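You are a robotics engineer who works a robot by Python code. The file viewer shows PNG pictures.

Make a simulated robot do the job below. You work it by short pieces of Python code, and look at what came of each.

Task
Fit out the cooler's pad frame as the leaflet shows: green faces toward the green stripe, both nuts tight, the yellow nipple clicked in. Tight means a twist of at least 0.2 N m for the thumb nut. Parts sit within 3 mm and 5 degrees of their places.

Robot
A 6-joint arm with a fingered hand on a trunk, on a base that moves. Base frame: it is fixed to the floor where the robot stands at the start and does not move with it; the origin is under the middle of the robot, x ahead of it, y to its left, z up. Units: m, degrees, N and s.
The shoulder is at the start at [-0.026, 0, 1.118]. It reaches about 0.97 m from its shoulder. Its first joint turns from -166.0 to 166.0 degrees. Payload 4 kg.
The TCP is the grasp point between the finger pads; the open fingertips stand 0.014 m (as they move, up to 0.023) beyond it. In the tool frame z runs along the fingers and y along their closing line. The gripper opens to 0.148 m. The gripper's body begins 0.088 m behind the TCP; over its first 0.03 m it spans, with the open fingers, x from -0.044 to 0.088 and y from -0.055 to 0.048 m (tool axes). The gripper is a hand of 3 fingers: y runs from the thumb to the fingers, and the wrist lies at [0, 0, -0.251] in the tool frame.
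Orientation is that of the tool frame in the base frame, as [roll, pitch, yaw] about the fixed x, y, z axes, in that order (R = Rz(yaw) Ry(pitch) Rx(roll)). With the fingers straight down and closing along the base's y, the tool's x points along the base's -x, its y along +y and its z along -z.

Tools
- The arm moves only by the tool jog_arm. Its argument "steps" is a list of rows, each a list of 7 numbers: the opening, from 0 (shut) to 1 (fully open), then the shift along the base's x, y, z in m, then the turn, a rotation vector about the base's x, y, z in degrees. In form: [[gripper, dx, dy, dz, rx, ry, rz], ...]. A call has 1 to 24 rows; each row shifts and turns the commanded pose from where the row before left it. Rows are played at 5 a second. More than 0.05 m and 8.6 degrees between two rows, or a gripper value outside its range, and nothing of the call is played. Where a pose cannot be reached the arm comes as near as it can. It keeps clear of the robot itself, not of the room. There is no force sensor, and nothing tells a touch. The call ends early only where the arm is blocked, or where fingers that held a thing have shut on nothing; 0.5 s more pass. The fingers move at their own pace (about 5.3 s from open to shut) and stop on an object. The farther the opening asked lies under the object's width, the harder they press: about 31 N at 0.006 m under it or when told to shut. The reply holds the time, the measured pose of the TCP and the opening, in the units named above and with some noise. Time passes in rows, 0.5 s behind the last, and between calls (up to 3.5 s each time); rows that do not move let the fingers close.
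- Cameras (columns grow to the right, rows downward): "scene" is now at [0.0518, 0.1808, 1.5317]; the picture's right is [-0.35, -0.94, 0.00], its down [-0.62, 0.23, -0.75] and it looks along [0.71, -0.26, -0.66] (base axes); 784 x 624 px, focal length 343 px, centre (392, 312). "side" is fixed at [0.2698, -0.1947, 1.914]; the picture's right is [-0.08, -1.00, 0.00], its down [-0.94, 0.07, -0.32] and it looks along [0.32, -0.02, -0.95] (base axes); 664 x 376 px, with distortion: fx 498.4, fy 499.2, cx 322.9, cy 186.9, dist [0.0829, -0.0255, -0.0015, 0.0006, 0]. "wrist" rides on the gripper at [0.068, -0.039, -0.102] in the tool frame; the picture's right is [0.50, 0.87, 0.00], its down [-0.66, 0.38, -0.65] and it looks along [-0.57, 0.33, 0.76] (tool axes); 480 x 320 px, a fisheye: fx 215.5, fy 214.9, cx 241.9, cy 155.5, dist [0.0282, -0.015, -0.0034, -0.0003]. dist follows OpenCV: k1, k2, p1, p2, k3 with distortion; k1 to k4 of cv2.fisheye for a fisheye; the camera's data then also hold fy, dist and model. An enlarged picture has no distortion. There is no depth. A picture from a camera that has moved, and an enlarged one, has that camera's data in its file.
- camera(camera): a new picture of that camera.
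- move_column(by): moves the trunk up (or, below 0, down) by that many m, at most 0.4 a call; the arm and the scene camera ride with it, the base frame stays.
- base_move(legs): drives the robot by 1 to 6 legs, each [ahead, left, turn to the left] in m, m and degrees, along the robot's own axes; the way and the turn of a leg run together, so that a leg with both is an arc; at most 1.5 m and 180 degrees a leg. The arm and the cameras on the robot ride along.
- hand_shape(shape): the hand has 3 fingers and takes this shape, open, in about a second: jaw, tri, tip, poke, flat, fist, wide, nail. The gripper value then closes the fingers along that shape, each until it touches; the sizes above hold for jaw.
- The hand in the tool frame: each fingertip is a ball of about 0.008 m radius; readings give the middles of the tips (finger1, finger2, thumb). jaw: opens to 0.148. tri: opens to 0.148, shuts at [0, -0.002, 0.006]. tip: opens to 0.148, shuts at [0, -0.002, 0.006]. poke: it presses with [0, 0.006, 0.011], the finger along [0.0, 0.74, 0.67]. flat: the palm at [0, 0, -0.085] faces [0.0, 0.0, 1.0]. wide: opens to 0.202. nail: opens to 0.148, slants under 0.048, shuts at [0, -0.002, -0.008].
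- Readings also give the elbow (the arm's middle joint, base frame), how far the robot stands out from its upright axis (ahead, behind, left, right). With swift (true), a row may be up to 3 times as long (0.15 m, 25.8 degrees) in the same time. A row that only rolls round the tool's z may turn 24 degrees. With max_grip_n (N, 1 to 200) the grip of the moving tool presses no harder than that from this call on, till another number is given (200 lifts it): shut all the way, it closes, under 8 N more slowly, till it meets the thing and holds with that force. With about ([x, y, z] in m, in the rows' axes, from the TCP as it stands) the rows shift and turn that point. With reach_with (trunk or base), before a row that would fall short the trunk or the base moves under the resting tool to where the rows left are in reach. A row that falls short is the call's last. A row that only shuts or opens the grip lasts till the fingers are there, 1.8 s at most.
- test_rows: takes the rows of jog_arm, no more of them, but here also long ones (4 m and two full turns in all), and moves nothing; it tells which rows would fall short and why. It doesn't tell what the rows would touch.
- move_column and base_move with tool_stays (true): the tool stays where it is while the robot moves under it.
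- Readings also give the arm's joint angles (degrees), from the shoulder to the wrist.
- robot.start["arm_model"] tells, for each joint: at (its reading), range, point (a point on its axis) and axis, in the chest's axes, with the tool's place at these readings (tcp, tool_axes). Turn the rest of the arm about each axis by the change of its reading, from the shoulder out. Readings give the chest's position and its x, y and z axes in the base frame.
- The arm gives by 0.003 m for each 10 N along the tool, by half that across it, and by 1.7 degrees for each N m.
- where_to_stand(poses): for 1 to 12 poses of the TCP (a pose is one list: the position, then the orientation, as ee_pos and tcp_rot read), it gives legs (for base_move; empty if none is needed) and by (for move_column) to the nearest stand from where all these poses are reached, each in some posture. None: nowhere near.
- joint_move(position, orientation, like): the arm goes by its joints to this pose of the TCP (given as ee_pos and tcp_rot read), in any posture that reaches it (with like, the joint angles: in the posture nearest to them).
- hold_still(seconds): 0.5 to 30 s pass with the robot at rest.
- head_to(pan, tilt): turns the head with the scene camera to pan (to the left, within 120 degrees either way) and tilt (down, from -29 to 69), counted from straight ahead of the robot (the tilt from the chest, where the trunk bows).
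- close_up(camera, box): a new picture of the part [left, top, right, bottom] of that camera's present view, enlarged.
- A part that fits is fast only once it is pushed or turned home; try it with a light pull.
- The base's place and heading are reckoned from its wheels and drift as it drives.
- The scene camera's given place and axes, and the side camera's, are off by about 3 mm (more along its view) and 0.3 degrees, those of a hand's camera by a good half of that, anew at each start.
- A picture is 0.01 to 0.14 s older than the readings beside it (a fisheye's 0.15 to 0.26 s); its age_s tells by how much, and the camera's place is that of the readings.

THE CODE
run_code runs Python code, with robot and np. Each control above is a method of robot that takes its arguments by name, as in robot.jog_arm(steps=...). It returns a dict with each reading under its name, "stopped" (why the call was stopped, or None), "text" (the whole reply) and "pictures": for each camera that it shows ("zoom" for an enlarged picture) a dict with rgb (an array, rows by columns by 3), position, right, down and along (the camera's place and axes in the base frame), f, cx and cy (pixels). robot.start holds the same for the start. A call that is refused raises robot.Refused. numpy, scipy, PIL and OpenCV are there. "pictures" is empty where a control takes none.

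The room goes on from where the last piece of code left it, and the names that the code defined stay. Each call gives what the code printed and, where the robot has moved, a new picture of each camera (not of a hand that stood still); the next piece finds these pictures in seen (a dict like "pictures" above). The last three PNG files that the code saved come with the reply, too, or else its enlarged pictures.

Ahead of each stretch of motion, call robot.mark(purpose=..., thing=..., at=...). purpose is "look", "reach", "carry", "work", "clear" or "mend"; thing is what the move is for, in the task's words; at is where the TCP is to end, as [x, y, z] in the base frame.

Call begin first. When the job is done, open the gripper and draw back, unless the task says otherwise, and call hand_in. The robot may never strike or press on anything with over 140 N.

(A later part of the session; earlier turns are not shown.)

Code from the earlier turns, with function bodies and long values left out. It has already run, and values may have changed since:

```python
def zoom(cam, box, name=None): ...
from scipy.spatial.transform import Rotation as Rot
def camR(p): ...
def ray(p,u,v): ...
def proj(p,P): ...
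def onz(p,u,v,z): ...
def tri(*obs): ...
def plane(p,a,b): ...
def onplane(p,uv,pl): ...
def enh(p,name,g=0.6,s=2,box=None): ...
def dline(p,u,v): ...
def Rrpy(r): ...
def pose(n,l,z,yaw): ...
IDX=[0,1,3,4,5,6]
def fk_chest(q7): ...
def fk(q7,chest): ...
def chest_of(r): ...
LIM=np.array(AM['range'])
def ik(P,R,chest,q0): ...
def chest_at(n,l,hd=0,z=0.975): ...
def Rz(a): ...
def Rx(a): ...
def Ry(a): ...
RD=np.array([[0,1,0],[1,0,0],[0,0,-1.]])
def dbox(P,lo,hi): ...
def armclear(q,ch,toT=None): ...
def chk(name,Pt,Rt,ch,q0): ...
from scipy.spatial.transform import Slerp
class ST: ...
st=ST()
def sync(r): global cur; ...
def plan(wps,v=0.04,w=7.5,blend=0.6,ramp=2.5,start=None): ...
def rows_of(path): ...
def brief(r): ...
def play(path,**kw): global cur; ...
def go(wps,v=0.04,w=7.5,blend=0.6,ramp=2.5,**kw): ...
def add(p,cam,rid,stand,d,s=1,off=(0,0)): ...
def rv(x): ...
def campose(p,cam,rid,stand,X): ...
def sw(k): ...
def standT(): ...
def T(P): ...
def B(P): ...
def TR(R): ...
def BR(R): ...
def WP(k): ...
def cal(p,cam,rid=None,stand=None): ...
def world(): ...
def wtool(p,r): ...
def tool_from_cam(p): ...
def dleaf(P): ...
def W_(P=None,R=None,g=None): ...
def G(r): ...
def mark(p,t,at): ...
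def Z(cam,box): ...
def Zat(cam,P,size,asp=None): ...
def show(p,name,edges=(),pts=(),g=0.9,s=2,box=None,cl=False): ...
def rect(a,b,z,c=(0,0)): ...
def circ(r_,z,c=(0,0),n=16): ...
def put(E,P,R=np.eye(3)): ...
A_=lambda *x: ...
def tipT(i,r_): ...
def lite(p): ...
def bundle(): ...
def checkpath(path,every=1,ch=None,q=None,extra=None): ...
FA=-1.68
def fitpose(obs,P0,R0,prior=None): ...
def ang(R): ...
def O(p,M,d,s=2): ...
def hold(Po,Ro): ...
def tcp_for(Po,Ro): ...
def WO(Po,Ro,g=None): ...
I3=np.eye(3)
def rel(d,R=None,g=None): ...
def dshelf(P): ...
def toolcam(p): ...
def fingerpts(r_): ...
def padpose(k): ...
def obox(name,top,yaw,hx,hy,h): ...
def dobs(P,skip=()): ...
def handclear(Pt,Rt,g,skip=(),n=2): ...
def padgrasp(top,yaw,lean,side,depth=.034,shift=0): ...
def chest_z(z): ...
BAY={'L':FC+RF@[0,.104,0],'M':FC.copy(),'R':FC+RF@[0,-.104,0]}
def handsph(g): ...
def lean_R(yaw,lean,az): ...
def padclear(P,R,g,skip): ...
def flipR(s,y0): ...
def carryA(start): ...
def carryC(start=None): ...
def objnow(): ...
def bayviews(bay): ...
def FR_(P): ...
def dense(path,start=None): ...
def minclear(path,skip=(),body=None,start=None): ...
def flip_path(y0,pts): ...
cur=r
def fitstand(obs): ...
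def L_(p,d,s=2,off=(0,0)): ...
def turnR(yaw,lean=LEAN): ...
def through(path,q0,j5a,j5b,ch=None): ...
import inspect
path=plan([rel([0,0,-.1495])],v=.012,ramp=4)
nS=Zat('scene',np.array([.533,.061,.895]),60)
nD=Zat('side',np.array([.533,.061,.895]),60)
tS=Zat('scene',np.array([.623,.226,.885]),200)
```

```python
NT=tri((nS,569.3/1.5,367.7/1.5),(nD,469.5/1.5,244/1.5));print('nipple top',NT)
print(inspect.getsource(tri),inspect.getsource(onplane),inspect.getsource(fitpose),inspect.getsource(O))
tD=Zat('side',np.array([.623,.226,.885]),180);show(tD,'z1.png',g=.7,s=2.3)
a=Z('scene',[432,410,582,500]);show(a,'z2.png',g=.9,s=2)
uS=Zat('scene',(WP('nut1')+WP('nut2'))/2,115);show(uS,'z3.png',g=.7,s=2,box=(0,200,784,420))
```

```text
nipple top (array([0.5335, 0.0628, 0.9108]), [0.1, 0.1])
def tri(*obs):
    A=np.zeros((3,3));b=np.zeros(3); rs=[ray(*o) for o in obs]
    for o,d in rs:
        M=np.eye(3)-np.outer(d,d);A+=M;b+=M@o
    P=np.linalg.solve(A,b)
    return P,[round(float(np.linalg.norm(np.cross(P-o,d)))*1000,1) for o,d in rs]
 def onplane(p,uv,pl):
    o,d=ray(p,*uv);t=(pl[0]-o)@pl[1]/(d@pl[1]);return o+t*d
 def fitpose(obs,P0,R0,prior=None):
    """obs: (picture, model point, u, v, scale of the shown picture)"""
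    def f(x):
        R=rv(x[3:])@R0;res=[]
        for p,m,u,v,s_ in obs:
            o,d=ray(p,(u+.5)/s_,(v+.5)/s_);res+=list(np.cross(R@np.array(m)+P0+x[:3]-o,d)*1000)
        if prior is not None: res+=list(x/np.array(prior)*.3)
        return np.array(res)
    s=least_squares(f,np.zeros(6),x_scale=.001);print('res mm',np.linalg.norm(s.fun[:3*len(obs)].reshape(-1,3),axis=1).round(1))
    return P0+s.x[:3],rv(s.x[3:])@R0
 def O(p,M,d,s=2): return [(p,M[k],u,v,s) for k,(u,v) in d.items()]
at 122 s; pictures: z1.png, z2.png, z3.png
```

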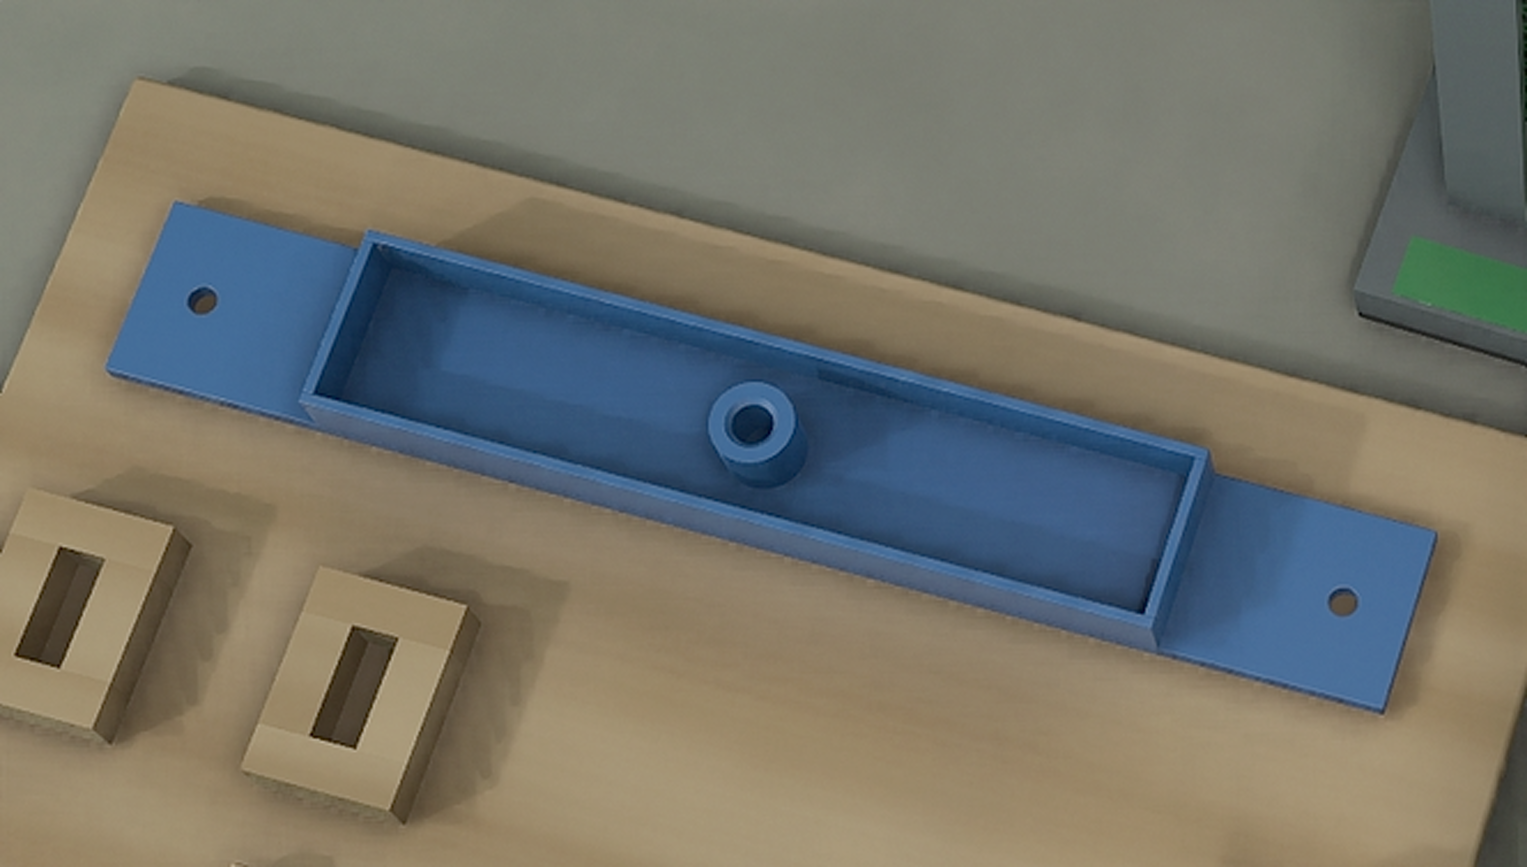

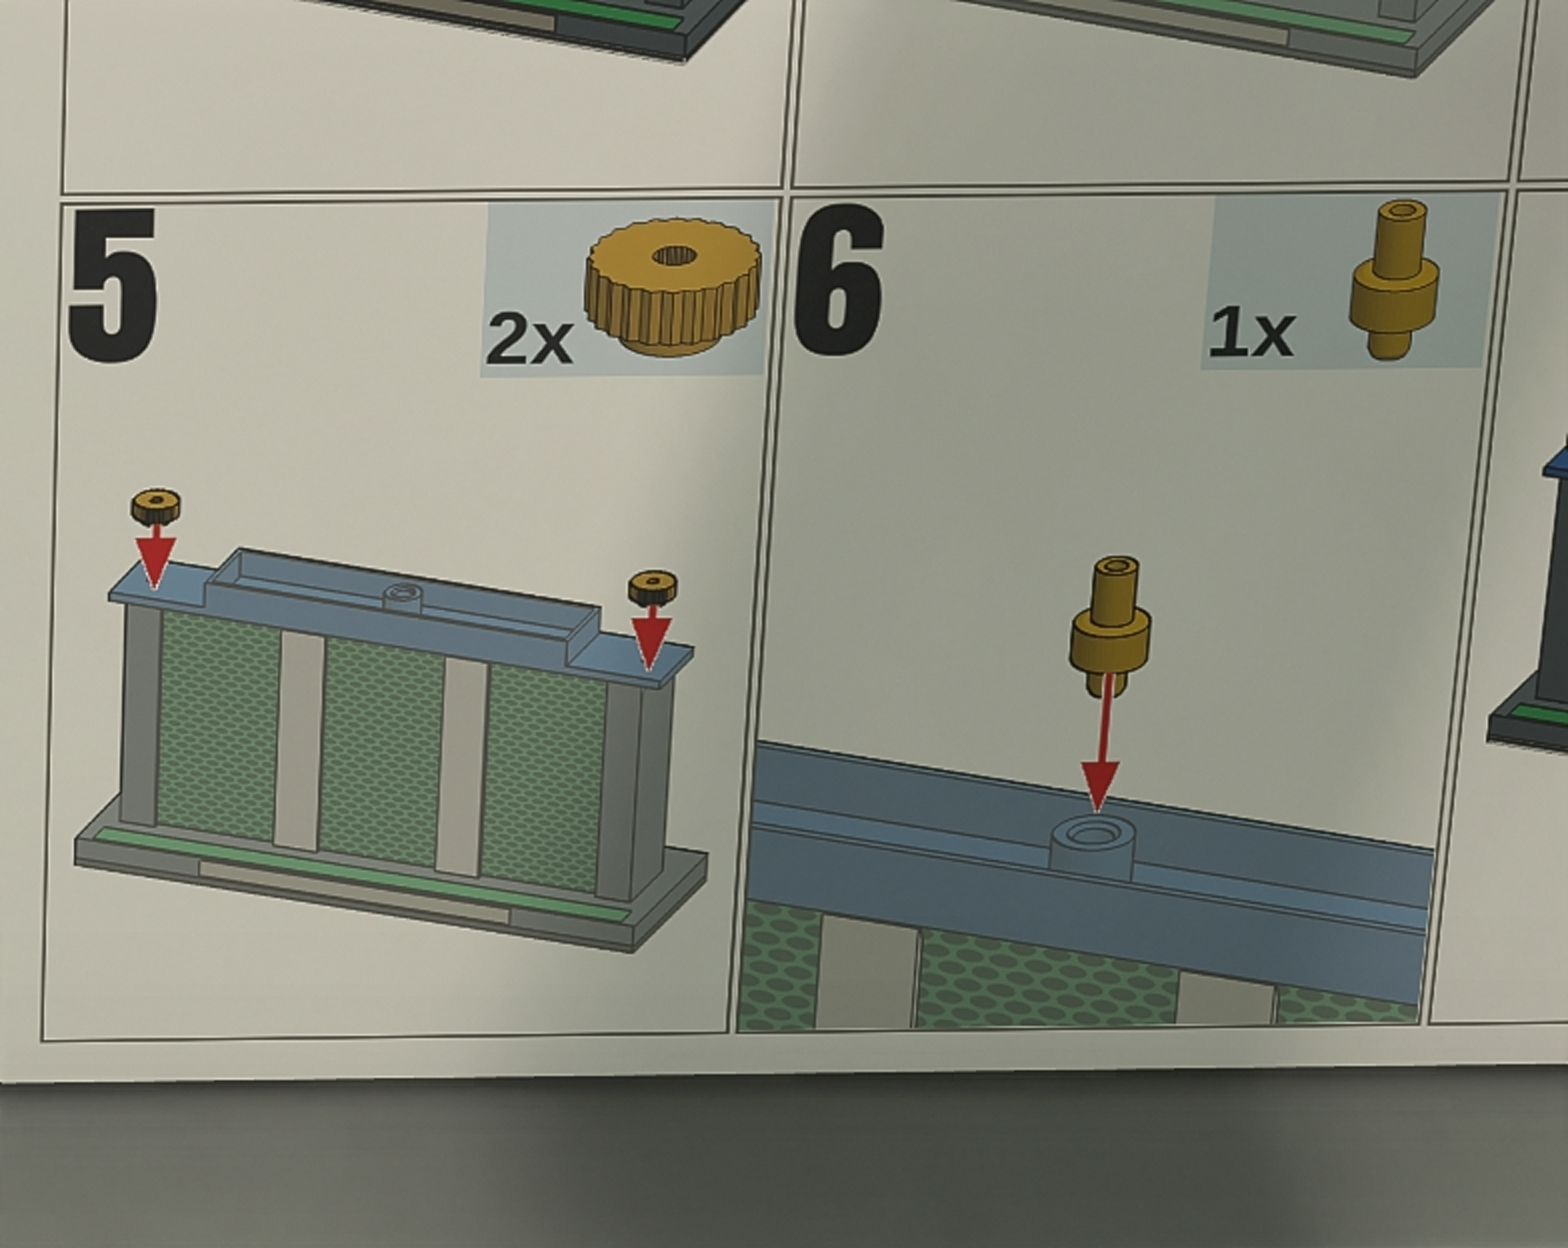

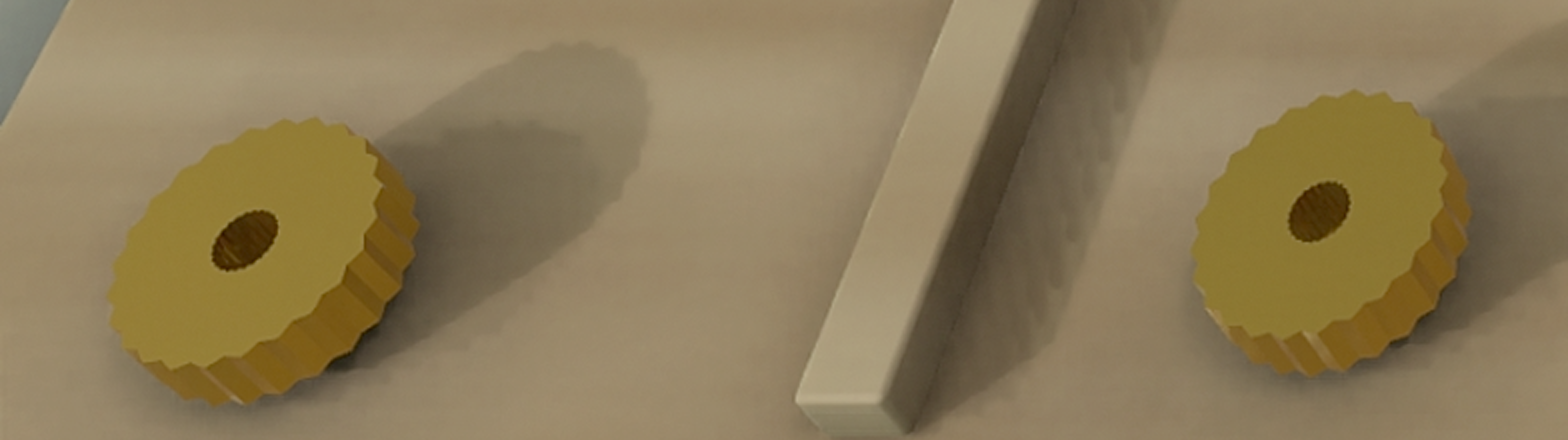

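```python
sc=dict(pFL=(119,574),pNL=(37,739),pFR=(1505,568),pNR=(1502,731),hL=(151,653),hR=(1430.5,646),boss=(776.5,598.5),wFL=(336,526),wNL=(264,691),wFR=(1263,522),wNR=(1245,686))
sd=dict(pFL=(176,202),pNL=(107,369),pFR=(1437,532),pNR=(1383,708),hL=(202,300),hR=(1343,602),boss=(752,422),wFL=(368,231),wNL=(301,401),wFR=(1210,450),wNR=(1153,627))
TP={}
for k in sc:
    P,e=tri((tS,(sc[k][0]+.5)/2,(sc[k][1]+.5)/2),(tD,(sd[k][0]+.5)/2.3,(sd[k][1]+.5)/2.3));TP[k]=P;print(k,P.round(4),e)
print(np.linalg.norm(TP['hL']-TP['hR']),np.linalg.norm(WP('studL')-WP('studR')))
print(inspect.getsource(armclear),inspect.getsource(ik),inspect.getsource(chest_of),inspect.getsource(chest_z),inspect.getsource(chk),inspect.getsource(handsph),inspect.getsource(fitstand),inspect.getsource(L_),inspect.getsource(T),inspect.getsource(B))
print(cur['robot x, y, heading'],cur['stands out'],cur['trunk travel left (down, up)'],cur['head pan, tilt'],LIM)
```

```text
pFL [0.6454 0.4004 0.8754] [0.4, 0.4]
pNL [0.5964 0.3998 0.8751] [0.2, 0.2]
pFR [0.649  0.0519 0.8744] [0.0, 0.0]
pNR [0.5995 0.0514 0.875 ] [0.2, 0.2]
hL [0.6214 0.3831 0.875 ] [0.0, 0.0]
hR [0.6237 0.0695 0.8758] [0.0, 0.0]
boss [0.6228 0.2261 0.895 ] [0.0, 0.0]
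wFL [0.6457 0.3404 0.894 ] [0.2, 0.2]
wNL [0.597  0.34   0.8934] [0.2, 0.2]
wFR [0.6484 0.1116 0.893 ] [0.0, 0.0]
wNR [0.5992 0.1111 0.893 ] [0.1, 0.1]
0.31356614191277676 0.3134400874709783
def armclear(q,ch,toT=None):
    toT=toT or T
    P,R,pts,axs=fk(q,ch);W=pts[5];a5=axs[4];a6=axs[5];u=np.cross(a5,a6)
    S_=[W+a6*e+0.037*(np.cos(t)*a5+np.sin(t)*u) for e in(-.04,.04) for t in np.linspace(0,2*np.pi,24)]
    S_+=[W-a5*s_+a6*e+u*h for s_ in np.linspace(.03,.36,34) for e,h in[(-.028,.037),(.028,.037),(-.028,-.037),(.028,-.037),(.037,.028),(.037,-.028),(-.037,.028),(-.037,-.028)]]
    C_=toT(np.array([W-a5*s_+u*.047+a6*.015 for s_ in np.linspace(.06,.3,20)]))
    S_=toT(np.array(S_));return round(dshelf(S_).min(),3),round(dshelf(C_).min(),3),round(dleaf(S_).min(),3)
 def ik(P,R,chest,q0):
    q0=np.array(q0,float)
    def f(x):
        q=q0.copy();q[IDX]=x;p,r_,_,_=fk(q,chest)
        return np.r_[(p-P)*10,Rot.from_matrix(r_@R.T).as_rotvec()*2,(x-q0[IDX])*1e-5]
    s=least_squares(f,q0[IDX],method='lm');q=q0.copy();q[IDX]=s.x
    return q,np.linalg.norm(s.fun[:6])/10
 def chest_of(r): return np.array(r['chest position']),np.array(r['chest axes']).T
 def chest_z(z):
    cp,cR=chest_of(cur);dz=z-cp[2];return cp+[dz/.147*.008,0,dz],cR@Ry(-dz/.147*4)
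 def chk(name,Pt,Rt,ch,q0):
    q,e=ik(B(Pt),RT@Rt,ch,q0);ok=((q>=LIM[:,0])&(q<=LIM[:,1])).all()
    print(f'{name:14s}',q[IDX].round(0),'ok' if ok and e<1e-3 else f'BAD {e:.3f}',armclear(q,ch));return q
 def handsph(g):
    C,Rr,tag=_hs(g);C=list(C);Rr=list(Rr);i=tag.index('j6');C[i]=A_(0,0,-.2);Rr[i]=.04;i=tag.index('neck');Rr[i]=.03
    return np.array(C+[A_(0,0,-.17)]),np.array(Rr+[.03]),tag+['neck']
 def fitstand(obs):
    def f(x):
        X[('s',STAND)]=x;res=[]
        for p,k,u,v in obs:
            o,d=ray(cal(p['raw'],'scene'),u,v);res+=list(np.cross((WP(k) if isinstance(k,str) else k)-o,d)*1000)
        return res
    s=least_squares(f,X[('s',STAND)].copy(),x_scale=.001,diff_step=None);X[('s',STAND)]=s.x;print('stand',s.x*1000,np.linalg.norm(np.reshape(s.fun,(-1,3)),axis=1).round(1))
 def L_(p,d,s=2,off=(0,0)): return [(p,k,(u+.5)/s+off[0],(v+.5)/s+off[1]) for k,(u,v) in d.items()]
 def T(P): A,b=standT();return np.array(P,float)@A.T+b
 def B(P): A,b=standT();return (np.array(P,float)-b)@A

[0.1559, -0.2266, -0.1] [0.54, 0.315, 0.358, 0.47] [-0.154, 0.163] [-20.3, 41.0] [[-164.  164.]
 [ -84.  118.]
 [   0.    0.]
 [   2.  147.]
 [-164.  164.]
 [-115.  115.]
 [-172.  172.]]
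at 122 s; pictures: none, as the robot has not moved
```

```python
TM=dict(pFL=(.0246,.1743,.005),pNL=(-.0246,.1743,.005),pFR=(.0246,-.1743,.005),pNR=(-.0246,-.1743,.005),hL=(0,.1568,.005),hR=(0,-.1568,.005),boss=(0,0,.025),wFL=(.0246,.1145,.023),wNL=(-.0246,.1145,.023),wFR=(.0246,-.1145,.023),wNR=(-.0246,-.1145,.023))
TRP,TRR=fitpose(O(tS,TM,sc,2)+O(tD,TM,sd,2.3),np.array([.6228,.2261,.870]),Rz(.5));print(TRP,Rot.from_matrix(TRR).as_rotvec(degrees=True))
NIP=NT[0]
SC=(WP('studL')+WP('studR'))/2;print(SC,np.degrees(np.arctan2(-(WP('studL')-WP('studR'))[0],(WP('studL')-WP('studR'))[1])))
poses={'tr pick':([.625,.246,.886],RD),'tr hover':([.766,-.069,1.0795],RD),'tr down':([.766,-.069,1.054],RD),'nut1':([.436,.381,.885],RD),'nut2':([.439,.263,.885],RD),
 'sL':([.7607,.0674,1.078],RD),'sL low':([.7607,.0674,1.057],RD),'sR':([.7512,-.2459,1.078],RD),'sR low':([.7512,-.2459,1.057],RD),
 'nip':([.5335,.063,.8935],Ry(-25)@RD),'nip pl':([.756,-.089,1.088],Ry(-25)@RD)}
q0=np.array([-20,20,0,70,0,90,0.])
for dn,dl,z in[(0,0,.985),(0,0,.97),(.01,.07,.97),(.02,.12,.96),(.02,.16,.96)]:
    cp,cR=chest_z(z);ch=(cp+BR(I3)@[dn,dl,0],cR);print('---',dn,dl,z,T(ch[0]))
    for k,(P,R) in poses.items():
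        q,e=ik(B(P),BR(R),ch,q0);ok=((q>=LIM[:,0])&(q<=LIM[:,1])).all() and e<1e-3
        print(f'{k:9s}',q[IDX].round(0),'ok' if ok else f'BAD {e:.3f}',[float(x) for x in armclear(q,ch)])
```

```text
res mm [0.5 0.2 0.3 0.3 0.2 0.4 0.2 0.4 0.1 0.1 0.2 0.3 0.5 0.1 0.1 0.2 0.5 0.2 0.2 0.4 0.1 0.2]
[0.6227 0.226  0.8701] [ 0.0497 -0.0018  0.5303]
[ 0.756  -0.0893  1.061 ] -1.742927665190662
--- 0 0 0.985 [ 0.1574 -0.187   0.985 ]
tr pick   [-26.  31.  71.  -6.  68.  47.] ok [0.15, 0.157, 0.132]
tr hover  [11. 24. 49.  2. 95.  9.] ok [0.003, 0.004, 0.146]
tr down   [11. 23. 55.  2. 90.  9.] ok [0.027, 0.024, 0.139]
nut1      [-49.  34.  71. -10.  68.  72.] ok [0.236, 0.263, 0.249]
nut2      [-43.  17.  98. -10.  57.  68.] ok [0.219, 0.249, 0.222]
sL        [ -3.  35.  28.  -1. 104.  23.] ok [0.009, 0.016, 0.105]
sL low    [-3. 32. 37. -1. 98. 23.] ok [0.03, 0.029, 0.11]
sR        [ 31.  21.  57.   6.  92. -11.] ok [0.009, 0.001, 0.158]
sR low    [ 31.  20.  61.   6.  88. -11.] ok [0.026, 0.016, 0.148]
nip       [-27.  -5. 131. -45.  34.  83.] ok [0.242, 0.291, 0.102]
nip pl    [11.  2. 85. -2. 56. 10.] ok [0.013, 0.013, 0.157]
--- 0 0 0.97 [ 0.1566 -0.1872  0.97  ]
tr pick   [-26.  30.  70.  -6.  70.  47.] ok [0.157, 0.162, 0.128]
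tr hover  [11. 25. 44.  2. 99.  9.] ok [0.003, 0.008, 0.133]
tr down   [11. 24. 51.  2. 94.  9.] ok [0.028, 0.027, 0.128]
nut1      [-49.  33.  69. -10.  70.  72.] ok [0.241, 0.265, 0.244]
nut2      [-43.  16.  96. -10.  59.  68.] ok [0.223, 0.253, 0.219]
sL        [ -3.  42.  12.  -1. 114.  23.] ok [0.01, 0.028, 0.06]
sL low    [ -3.  34.  31.  -1. 103.  23.] ok [0.03, 0.035, 0.091]
sR        [ 32.  21.  53.   6.  95. -10.] ok [0.01, 0.005, 0.147]
sR low    [ 32.  20.  58.   6.  91. -11.] ok [0.03, 0.021, 0.14]
nip       [-28.  -7. 130. -43.  36.  80.] ok [0.246, 0.293, 0.102]
nip pl    [12.  2. 83. -2. 59. 10.] ok [0.014, 0.016, 0.156]
--- 0.01 0.07 0.97 [ 0.1666 -0.1172  0.97  ]
tr pick   [-21.  21.  85.  -5.  63.  43.] ok [0.141, 0.149, 0.152]
tr hover  [19. 21. 52.  4. 96.  2.] ok [0.003, 0.004, 0.146]
tr down   [19. 20. 58.  4. 91.  1.] ok [0.027, 0.024, 0.138]
nut1      [-47.  22.  88. -10.  62.  71.] ok [0.225, 0.256, 0.266]
nut2      [-40.   7. 110. -10.  54.  65.] ok [0.219, 0.249, 0.231]
sL        [ 4. 25. 44.  1. 99. 17.] ok [0.009, 0.009, 0.131]
sL low    [ 4. 24. 50.  1. 94. 17.] ok [0.031, 0.025, 0.128]
sR        [ 40.  23.  52.   8.  96. -18.] ok [0.009, 0.005, 0.144]
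sR low    [ 40.  22.  57.   8.  92. -18.] ok [0.03, 0.022, 0.138]
nip       [-18. -15. 138. -40.  30.  70.] ok [0.251, 0.292, 0.101]
nip pl    [22. -1. 87.  6. 57. -2.] ok [0.016, 0.012, 0.158]
--- 0.02 0.12 0.96 [ 0.1761 -0.0674  0.96  ]
tr pick   [-17.  14.  93.  -4.  61.  39.] ok [0.139, 0.145, 0.166]
tr hover  [25. 19. 54.  5. 96. -4.] ok [0.003, 0.004, 0.144]
tr down   [25. 18. 59.  5. 91. -4.] ok [0.028, 0.025, 0.136]
nut1      [-46.  14.  98. -11.  59.  71.] ok [0.22, 0.252, 0.276]
nut2      [-38.  -1. 118. -10.  53.  63.] ok [0.222, 0.249, 0.237]
sL        [ 9. 20. 51.  2. 97. 12.] ok [0.009, 0.007, 0.141]
sL low    [ 9. 19. 56.  2. 93. 12.] ok [0.031, 0.023, 0.136]
sR        [ 46.  25.  47.   9.  99. -24.] ok [0.009, 0.009, 0.131]
sR low    [ 45.  24.  53.   9.  94. -24.] ok [0.031, 0.025, 0.127]
nip       [-10. -22. 143. -31.  28.  54.] ok [0.257, 0.287, 0.1]
nip pl    [ 30.  -2.  87.  11.  59. -11.] ok [0.015, 0.011, 0.155]
--- 0.02 0.16 0.96 [ 0.1761 -0.0274  0.96  ]
tr pick   [-13.  11.  98.  -3.  59.  35.] ok [0.138, 0.143, 0.178]
tr hover  [30. 20. 53.  6. 96. -9.] ok [0.003, 0.005, 0.144]
tr down   [30. 19. 59.  6. 92. -9.] ok [0.028, 0.025, 0.135]
nut1      [-44.   9. 106. -10.  57.  69.] ok [0.219, 0.251, 0.289]
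nut2      [-34.  -5. 123.  -9.  52.  59.] ok [0.226, 0.25, 0.245]
sL        [14. 18. 54.  3. 96.  7.] ok [0.009, 0.006, 0.15]
sL low    [14. 18. 58.  3. 92.  7.] ok [0.03, 0.022, 0.144]
sR        [ 50.  30.  40.  10. 102. -27.] ok [0.009, 0.012, 0.117]
sR low    [ 49.  28.  47.  10.  97. -27.] ok [0.03, 0.028, 0.117]
nip       [   0.  -25.  145.  340.   25. -324.] BAD 0.000 [0.26, 0.277, 0.1]
nip pl    [ 36.  -0.  86.  15.  60. -18.] ok [0.014, 0.01, 0.153]
at 122 s; pictures: none, as the robot has not moved
```

```python
q=np.array(cur['joint angles'],float);ch=chest_of(cur);q,e=ik(st.P,st.R,ch,q);P,R,pts,axs=fk(q,ch);Wc=pts[5];a5=axs[4];a6=axs[5];u=np.cross(a5,a6)
ring=[T(Wc+a6*e+0.037*(np.cos(t)*a5+np.sin(t)*u)) for e in(-.04,.04) for t in np.linspace(0,2*np.pi,24)]
w=Zat('scene',T(Wc),130);show(w,'z1.png',pts=ring,g=.6,s=1.7)
print(w['position'])
b=Zat('scene',np.array([.66,-.125,1.369]),80);show(b,'z2.png',pts=[[.65,-.137,1.369],[.65,-.113,1.369],[.766,-.137,1.369],[.766,-.113,1.369],[.61,-.113,1.3757]],g=.5,s=1.5)
```

```text
[0.2174 0.0276 1.4159]
at 122 s; pictures: z1.png, z2.png
```

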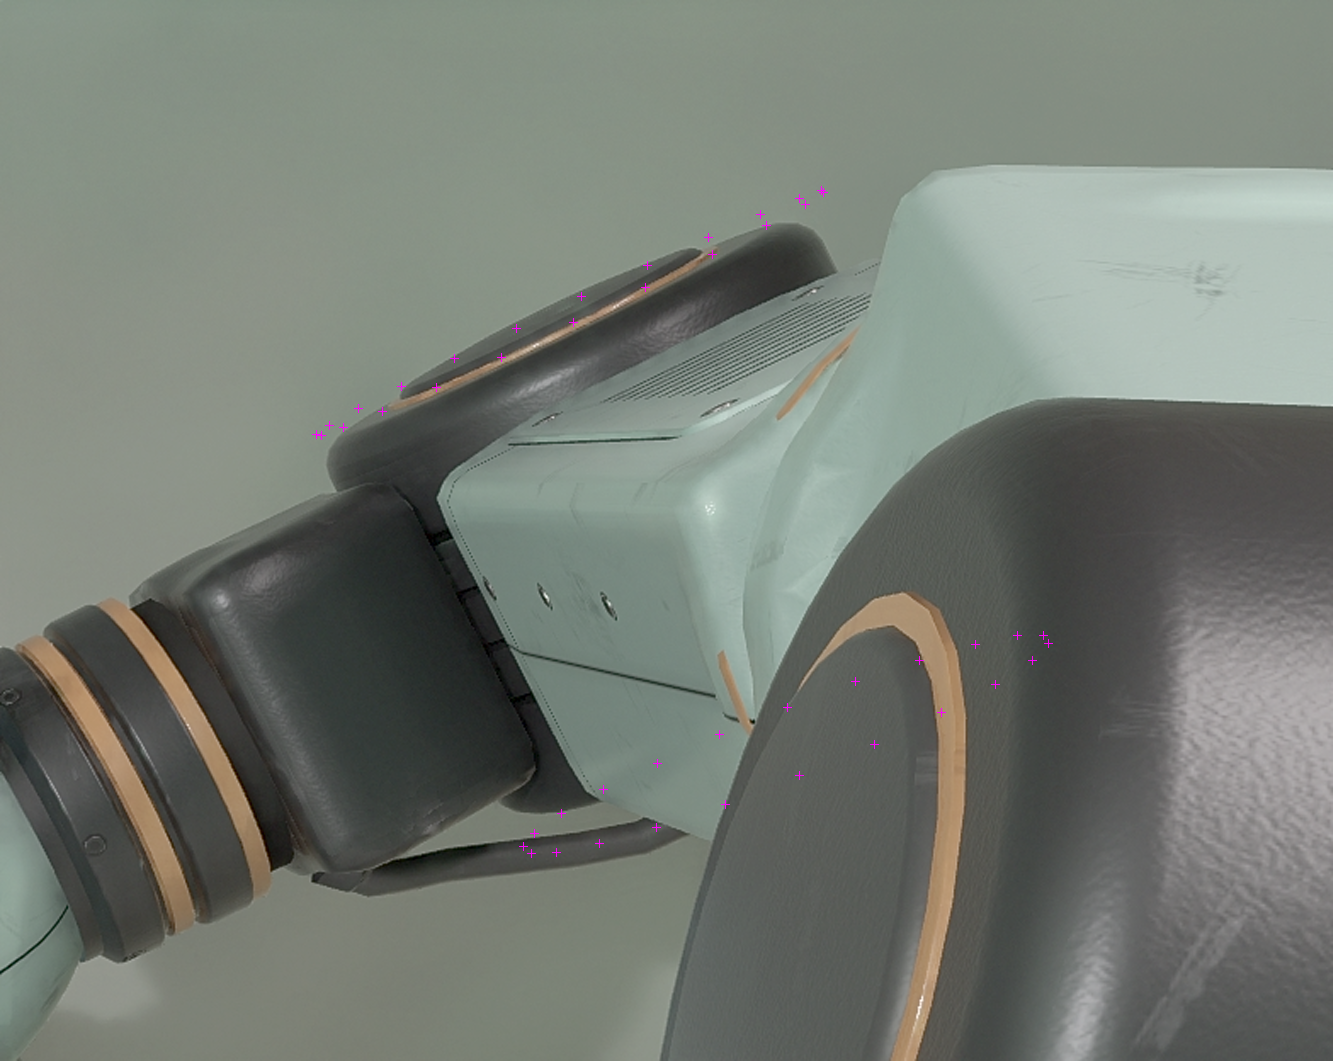

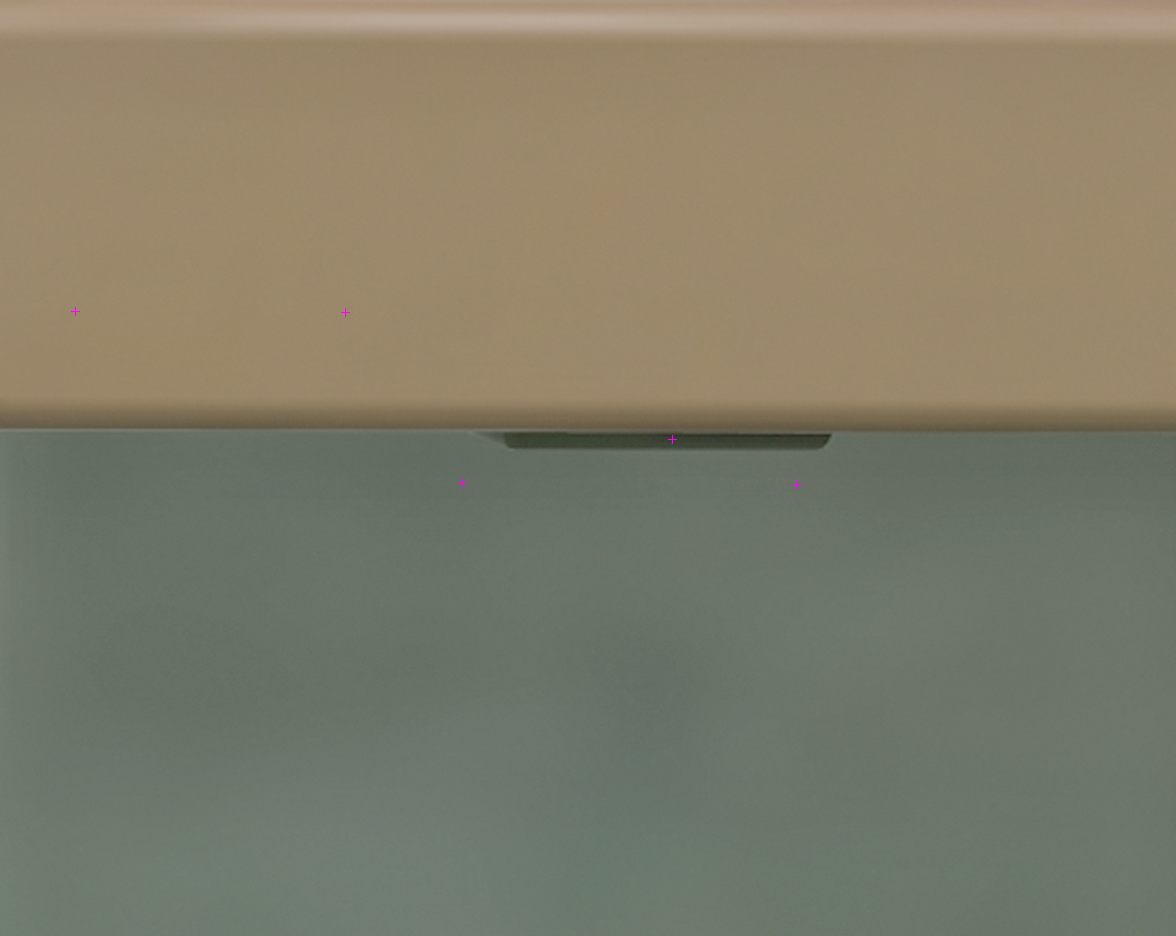

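```python
TY=Rot.from_matrix(TRR).as_rotvec(degrees=True)[2];TRR=Rz(TY);TRP[2]=.870
GT=TRP+TRR@[.0105,.005,.015];RGT=Rz(TY)@RD;print(GT)
R0=TR(st.R);sl=Slerp([0,1],Rot.from_matrix([R0,RGT]));Rm=lambda t:sl(t).as_matrix()
P0=T(st.P)
start=(st.P,st.R,G(.047))
wps=[W_(P0+[0,0,.092],R0,G(.047)),W_([.705,-.10,1.108],Rm(.15),G(.047)),W_([.655,.07,1.05],Rm(.58),G(.049)),W_(GT+[0,-.01,.085],Rm(.97),G(.051)),W_(GT+[0,0,.06],RGT,G(.051))]
path=plan(wps,v=.032,w=6,blend=.5,ramp=3,start=start);print(len(path))
minclear(path,start=start);checkpath(path,extra=lambda P,R,g:handclear(P,R,g))
```

```text
[0.6331 0.2311 0.885 ]
22
min clear [((0.006, 3), 'B'), ((0.006, 3), 'postR'), ((0.008, 0), 'divR'), ((0.0118, 0), 'studR')]
0 [ 0.764 -0.197  1.01 ] [ 44.  34.  71.  57.  95. -33.] ok [0.089, 0.098, 0.056] hand 0.105 postR/f10:6 B/f10:6
1 [ 0.764 -0.197  1.026] [ 44.  33.  70.  57.  96. -32.] ok [0.083, 0.092, 0.064] hand 0.108 postR/f10:6 B/f10:6
2 [ 0.764 -0.197  1.052] [ 45.  32.  68.  57.  98. -29.] ok [0.073, 0.081, 0.078] hand 0.116 postR/f10:6 B/f10:6
3 [ 0.763 -0.195  1.082] [ 45.  31.  65.  57. 101. -26.] ok [0.059, 0.066, 0.095] hand 0.117 postR/f10:8 B/f10:9
4 [ 0.754 -0.181  1.098] [ 44.  27.  67.  57. 100. -24.] ok [0.045, 0.052, 0.11] hand 0.112 B/f10:19 postR/f11:20
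5 [ 0.739 -0.155  1.102] [ 42.  23.  73.  55.  97. -24.] ok [0.034, 0.041, 0.12] hand 0.099 B/f10:23 studR/f12:25
6 [ 0.723 -0.129  1.105] [ 39.  18.  78.  53.  93. -23.] ok [0.027, 0.032, 0.127] hand 0.086 divR/f10:24 B/f10:27
7 [ 0.708 -0.102  1.106] [ 36.  14.  82.  51.  90. -22.] ok [0.021, 0.025, 0.133] hand 0.075 divR/f10:26 A/f10:29
8 [ 0.697 -0.074  1.099] [ 31.  11.  86.  48.  85. -19.] ok [0.019, 0.022, 0.135] hand 0.065 A/f10:27 divR/f11:28
9 [ 0.689 -0.046  1.089] [ 26.   8.  88.  45.  80. -16.] ok [0.019, 0.02, 0.135] hand 0.056 A/f10:26 leaf/f22:26
10 [ 0.681 -0.017  1.08 ] [ 21.   7.  90.  40.  76. -11.] ok [0.02, 0.02, 0.132] hand 0.047 leaf/f22:18 divL/f10:24
11 [0.672 0.011 1.07 ] [15.  6. 91. 36. 72. -5.] ok [0.022, 0.02, 0.13] hand 0.037 leaf/f22:17 divL/f11:28
12 [0.664 0.04  1.06 ] [ 9.  6. 91. 30. 69.  1.] ok [0.026, 0.022, 0.127] hand 0.028 leaf/f22:33 divL/f11:35
13 [0.656 0.068 1.05 ] [ 3.  6. 91. 25. 66.  8.] ok [0.031, 0.026, 0.124] hand 0.033 C/f11:45 leaf/lobe:50
14 [0.651 0.095 1.037] [-2.  8. 89. 19. 65. 16.] ok [0.04, 0.033, 0.119] hand 0.051 postL/f11:48 C/f11:50
15 [0.647 0.123 1.022] [-8. 11. 87. 13. 64. 22.] ok [0.051, 0.043, 0.12] hand 0.077 postL/f12:49 C/f11:54
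16 [0.643 0.15  1.008] [-12.  14.  84.   8.  65.  29.] ok [0.063, 0.054, 0.127] hand 0.107 postL/f12:53 C/f12:61
17 [0.639 0.177 0.993] [-17.  18.  80.   3.  67.  35.] ok [0.071, 0.066, 0.137] hand 0.14 postL/f12:67 C/f12:79
18 [0.636 0.204 0.978] [-21.  23.  75.  -1.  70.  40.] ok [0.082, 0.081, 0.148] hand 0.174 trough/f10:70 postL/f12:89
19 [0.634 0.222 0.962] [-23.  26.  71.  -4.  71.  43.] ok [0.095, 0.096, 0.152] hand 0.197 trough/f10:55 tray/f10:77
20 [0.633 0.229 0.949] [-24.  28.  70.  -5.  71.  45.] ok [0.104, 0.107, 0.151] hand 0.208 trough/f10:43 tray/f10:65
21 [0.633 0.231 0.945] [-24.  29.  70.  -5.  71.  45.] ok [0.106, 0.11, 0.15] hand 0.211 trough/f00:39 tray/f00:61
at 122 s; pictures: none, as the robot has not moved
```

```python
wps[2]=W_([.659,.07,1.05],Rm(.58),G(.049))
path=plan(wps,v=.032,w=6,blend=.5,ramp=3,start=start)
mark('clear','last pad',P0)
play([start])
mark('reach','blue trough',GT)
play(path)
```

```text
t 123.1 stopped None T [ 0.7649 -0.1968  1.0061] err mm [ 1.  -0.   1.4] rot err [-0.24  0.44  0.25] w 0.0778 q [44.0, 34.3, 0.0, 70.9, 56.1, 94.8, -33.1] chest [0.0863, -0.2308, 1.0109]
t 127.9 stopped None T [0.6334 0.2294 0.9473] err mm [ 0.3 -1.7  2.3] rot err [ 0.2   0.5  -0.06] w 0.0841 q [-23.8, 28.6, 0.0, 69.9, -4.3, 71.5, 44.5] chest [0.0863, -0.2308, 1.0109]
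at 128 s; pictures: scene, wrist, side
```

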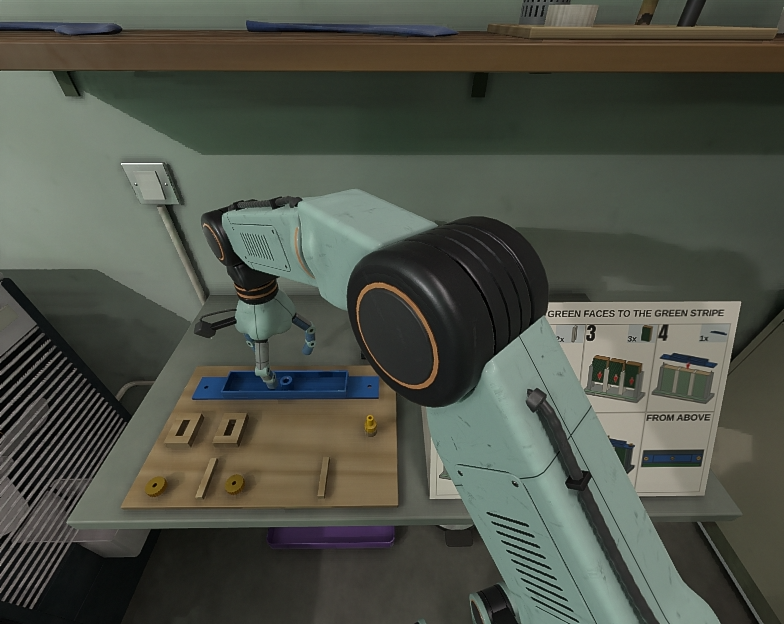

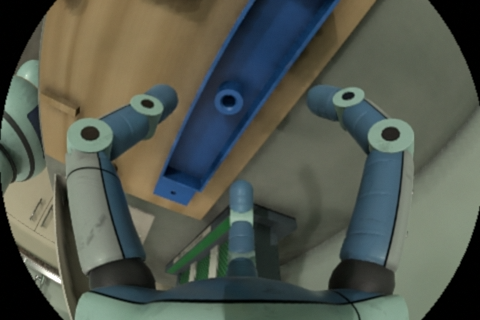

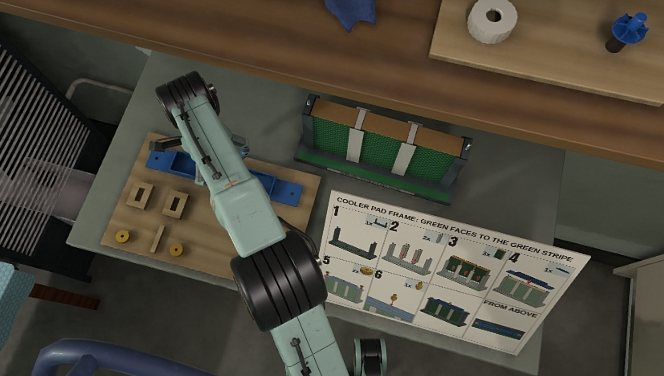

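```python
f=Zat('side',SC+[-.01,0,-.03],200);show(f,'z1.png',pts=[WP('studL'),WP('studR')],g=.6,s=2.3)
a=Z('scene',[620,320,745,500]);show(a,'z2.png',g=.8,s=1.5)
TE=[(np.array(TM[a]),np.array(TM[b])) for a,b in[('pFL','pFR'),('pFR','pNR'),('pNR','pNL'),('pNL','pFL'),('wFL','wFR'),('wFR','wNR'),('wNR','wNL'),('wNL','wFL')]]
w=Z('wrist',[130,20,330,220]);show(w,'z3.png',put(TE,TRP,TRR),pts=[TRP+TRR@TM[k] for k in('boss','hR')],g=.6,s=2)
print(w['rgb'].shape,tool_from_cam(robot.camera(camera='wrist')['pictures']['wrist'])[0],T(st.P))
```

```text
(480, 480, 3) [0.6326 0.2319 0.9447] [0.6331 0.2311 0.945 ]
at 128 s; pictures: z1.png, z2.png, z3.png
```

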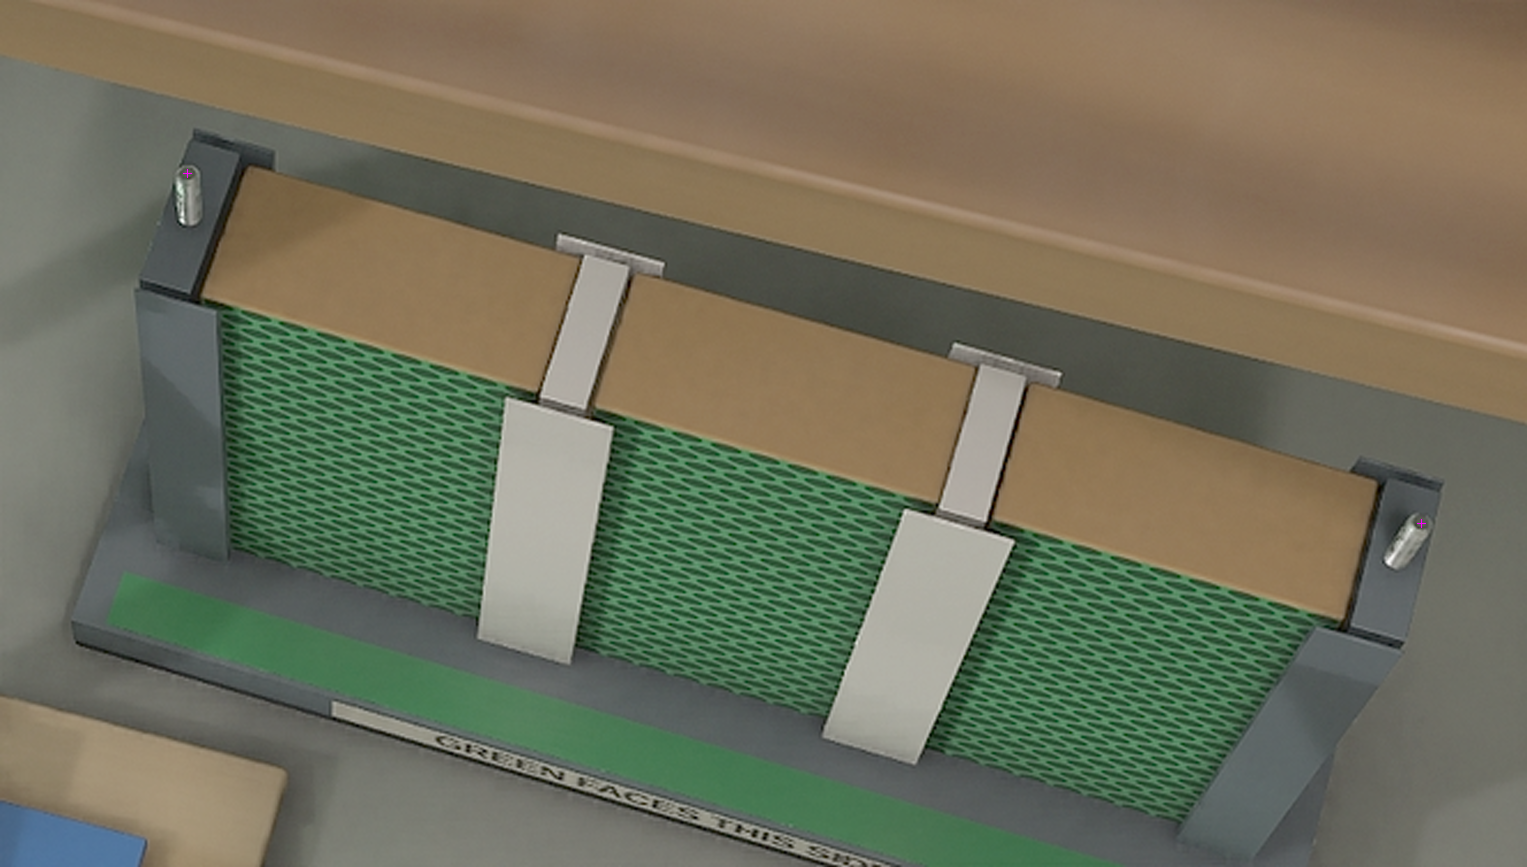

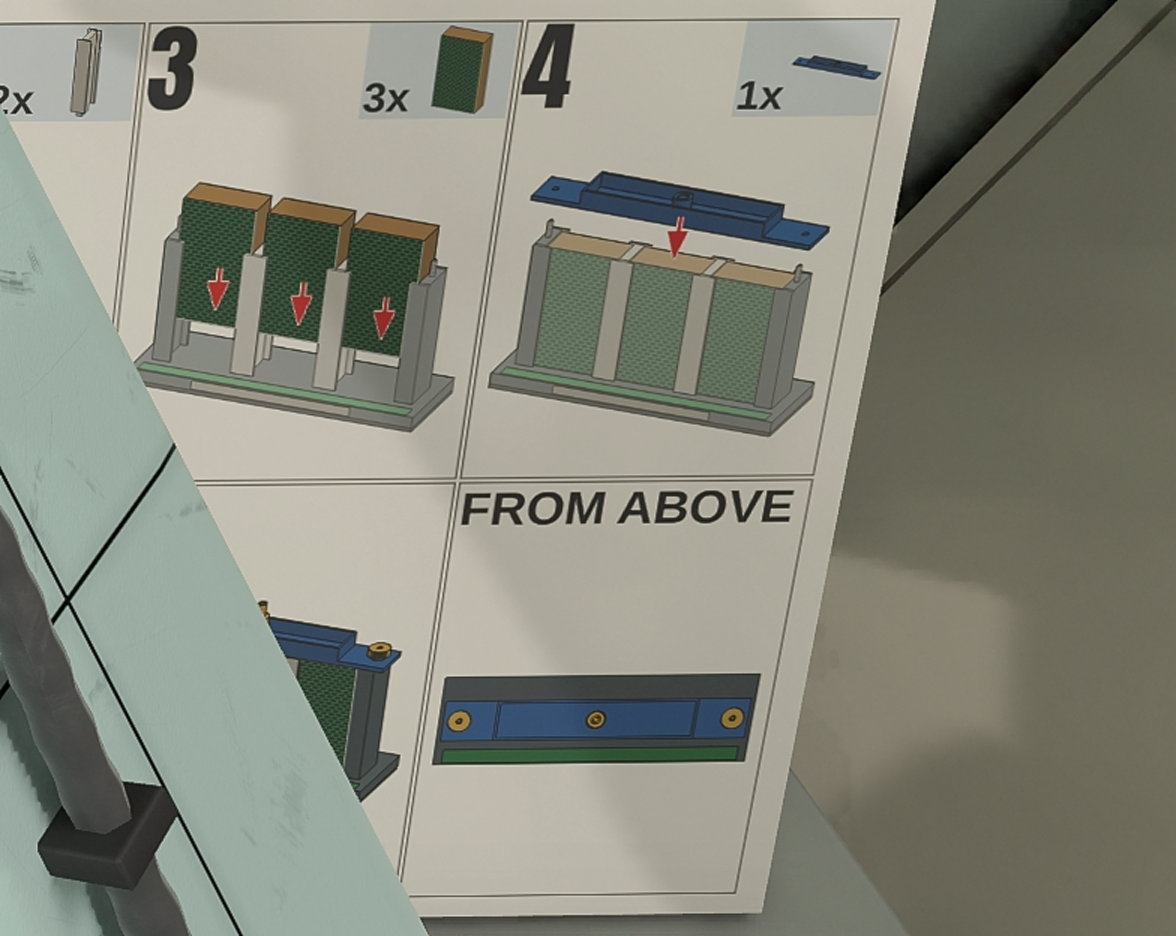

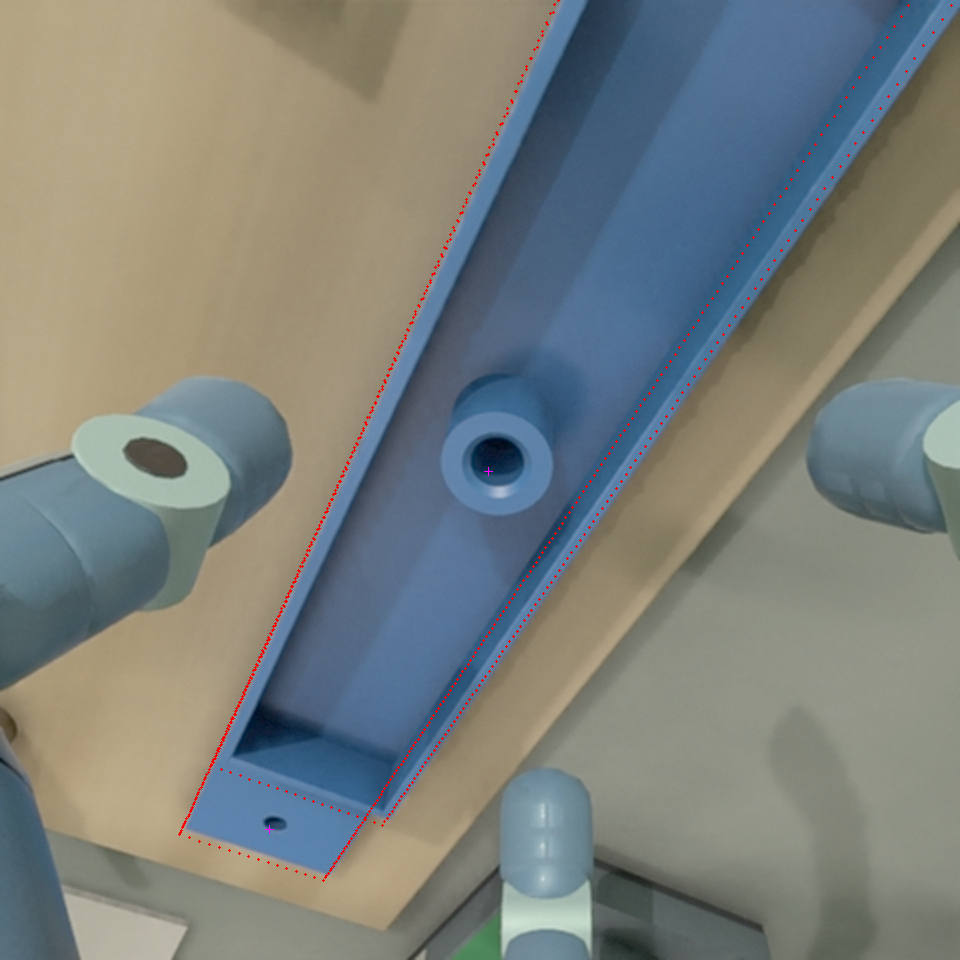

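```python
r=robot.move_column(by=-0.031);cur=r;st.P=st.P+[0,0,-.031];brief(r)
p=robot.camera(camera='wrist')['pictures']['wrist'];Pc,Rc=tool_from_cam(p);print(Pc,T(st.P),Rot.from_matrix(Rc@TR(st.R).T).as_rotvec(degrees=True))
w=Z('wrist',[130,20,330,220]);show(w,'z3.png',put(TE,TRP,TRR),pts=[TRP+TRR@TM[k] for k in('boss','hR')],g=.6,s=2)
c=Zat('scene',TRP+[0,0,.03],130);show(c,'z2.png',put(TE,TRP,TRR),pts=[T(st.P)+TR(st.R)@[.051*np.sin(a),-.051*np.cos(a),.006] for a in np.radians([0,120,240])],g=.6,s=2)
```

```text
t 129.0 stopped None T [0.6327 0.2311 0.9152] err mm [-0.4 -0.   1.2] rot err [-0.2   0.4  -0.16] w 0.0841 q [-24.2, 27.9, 0.0, 69.9, -5.0, 71.8, 45.1] chest [0.0896, -0.2309, 0.9793]
[0.6329 0.2325 0.917 ] [0.6331 0.2311 0.914 ] [-0.2498  0.4008 -0.1309]
at 129 s; pictures: scene, wrist, side, z3.png, z2.png
```

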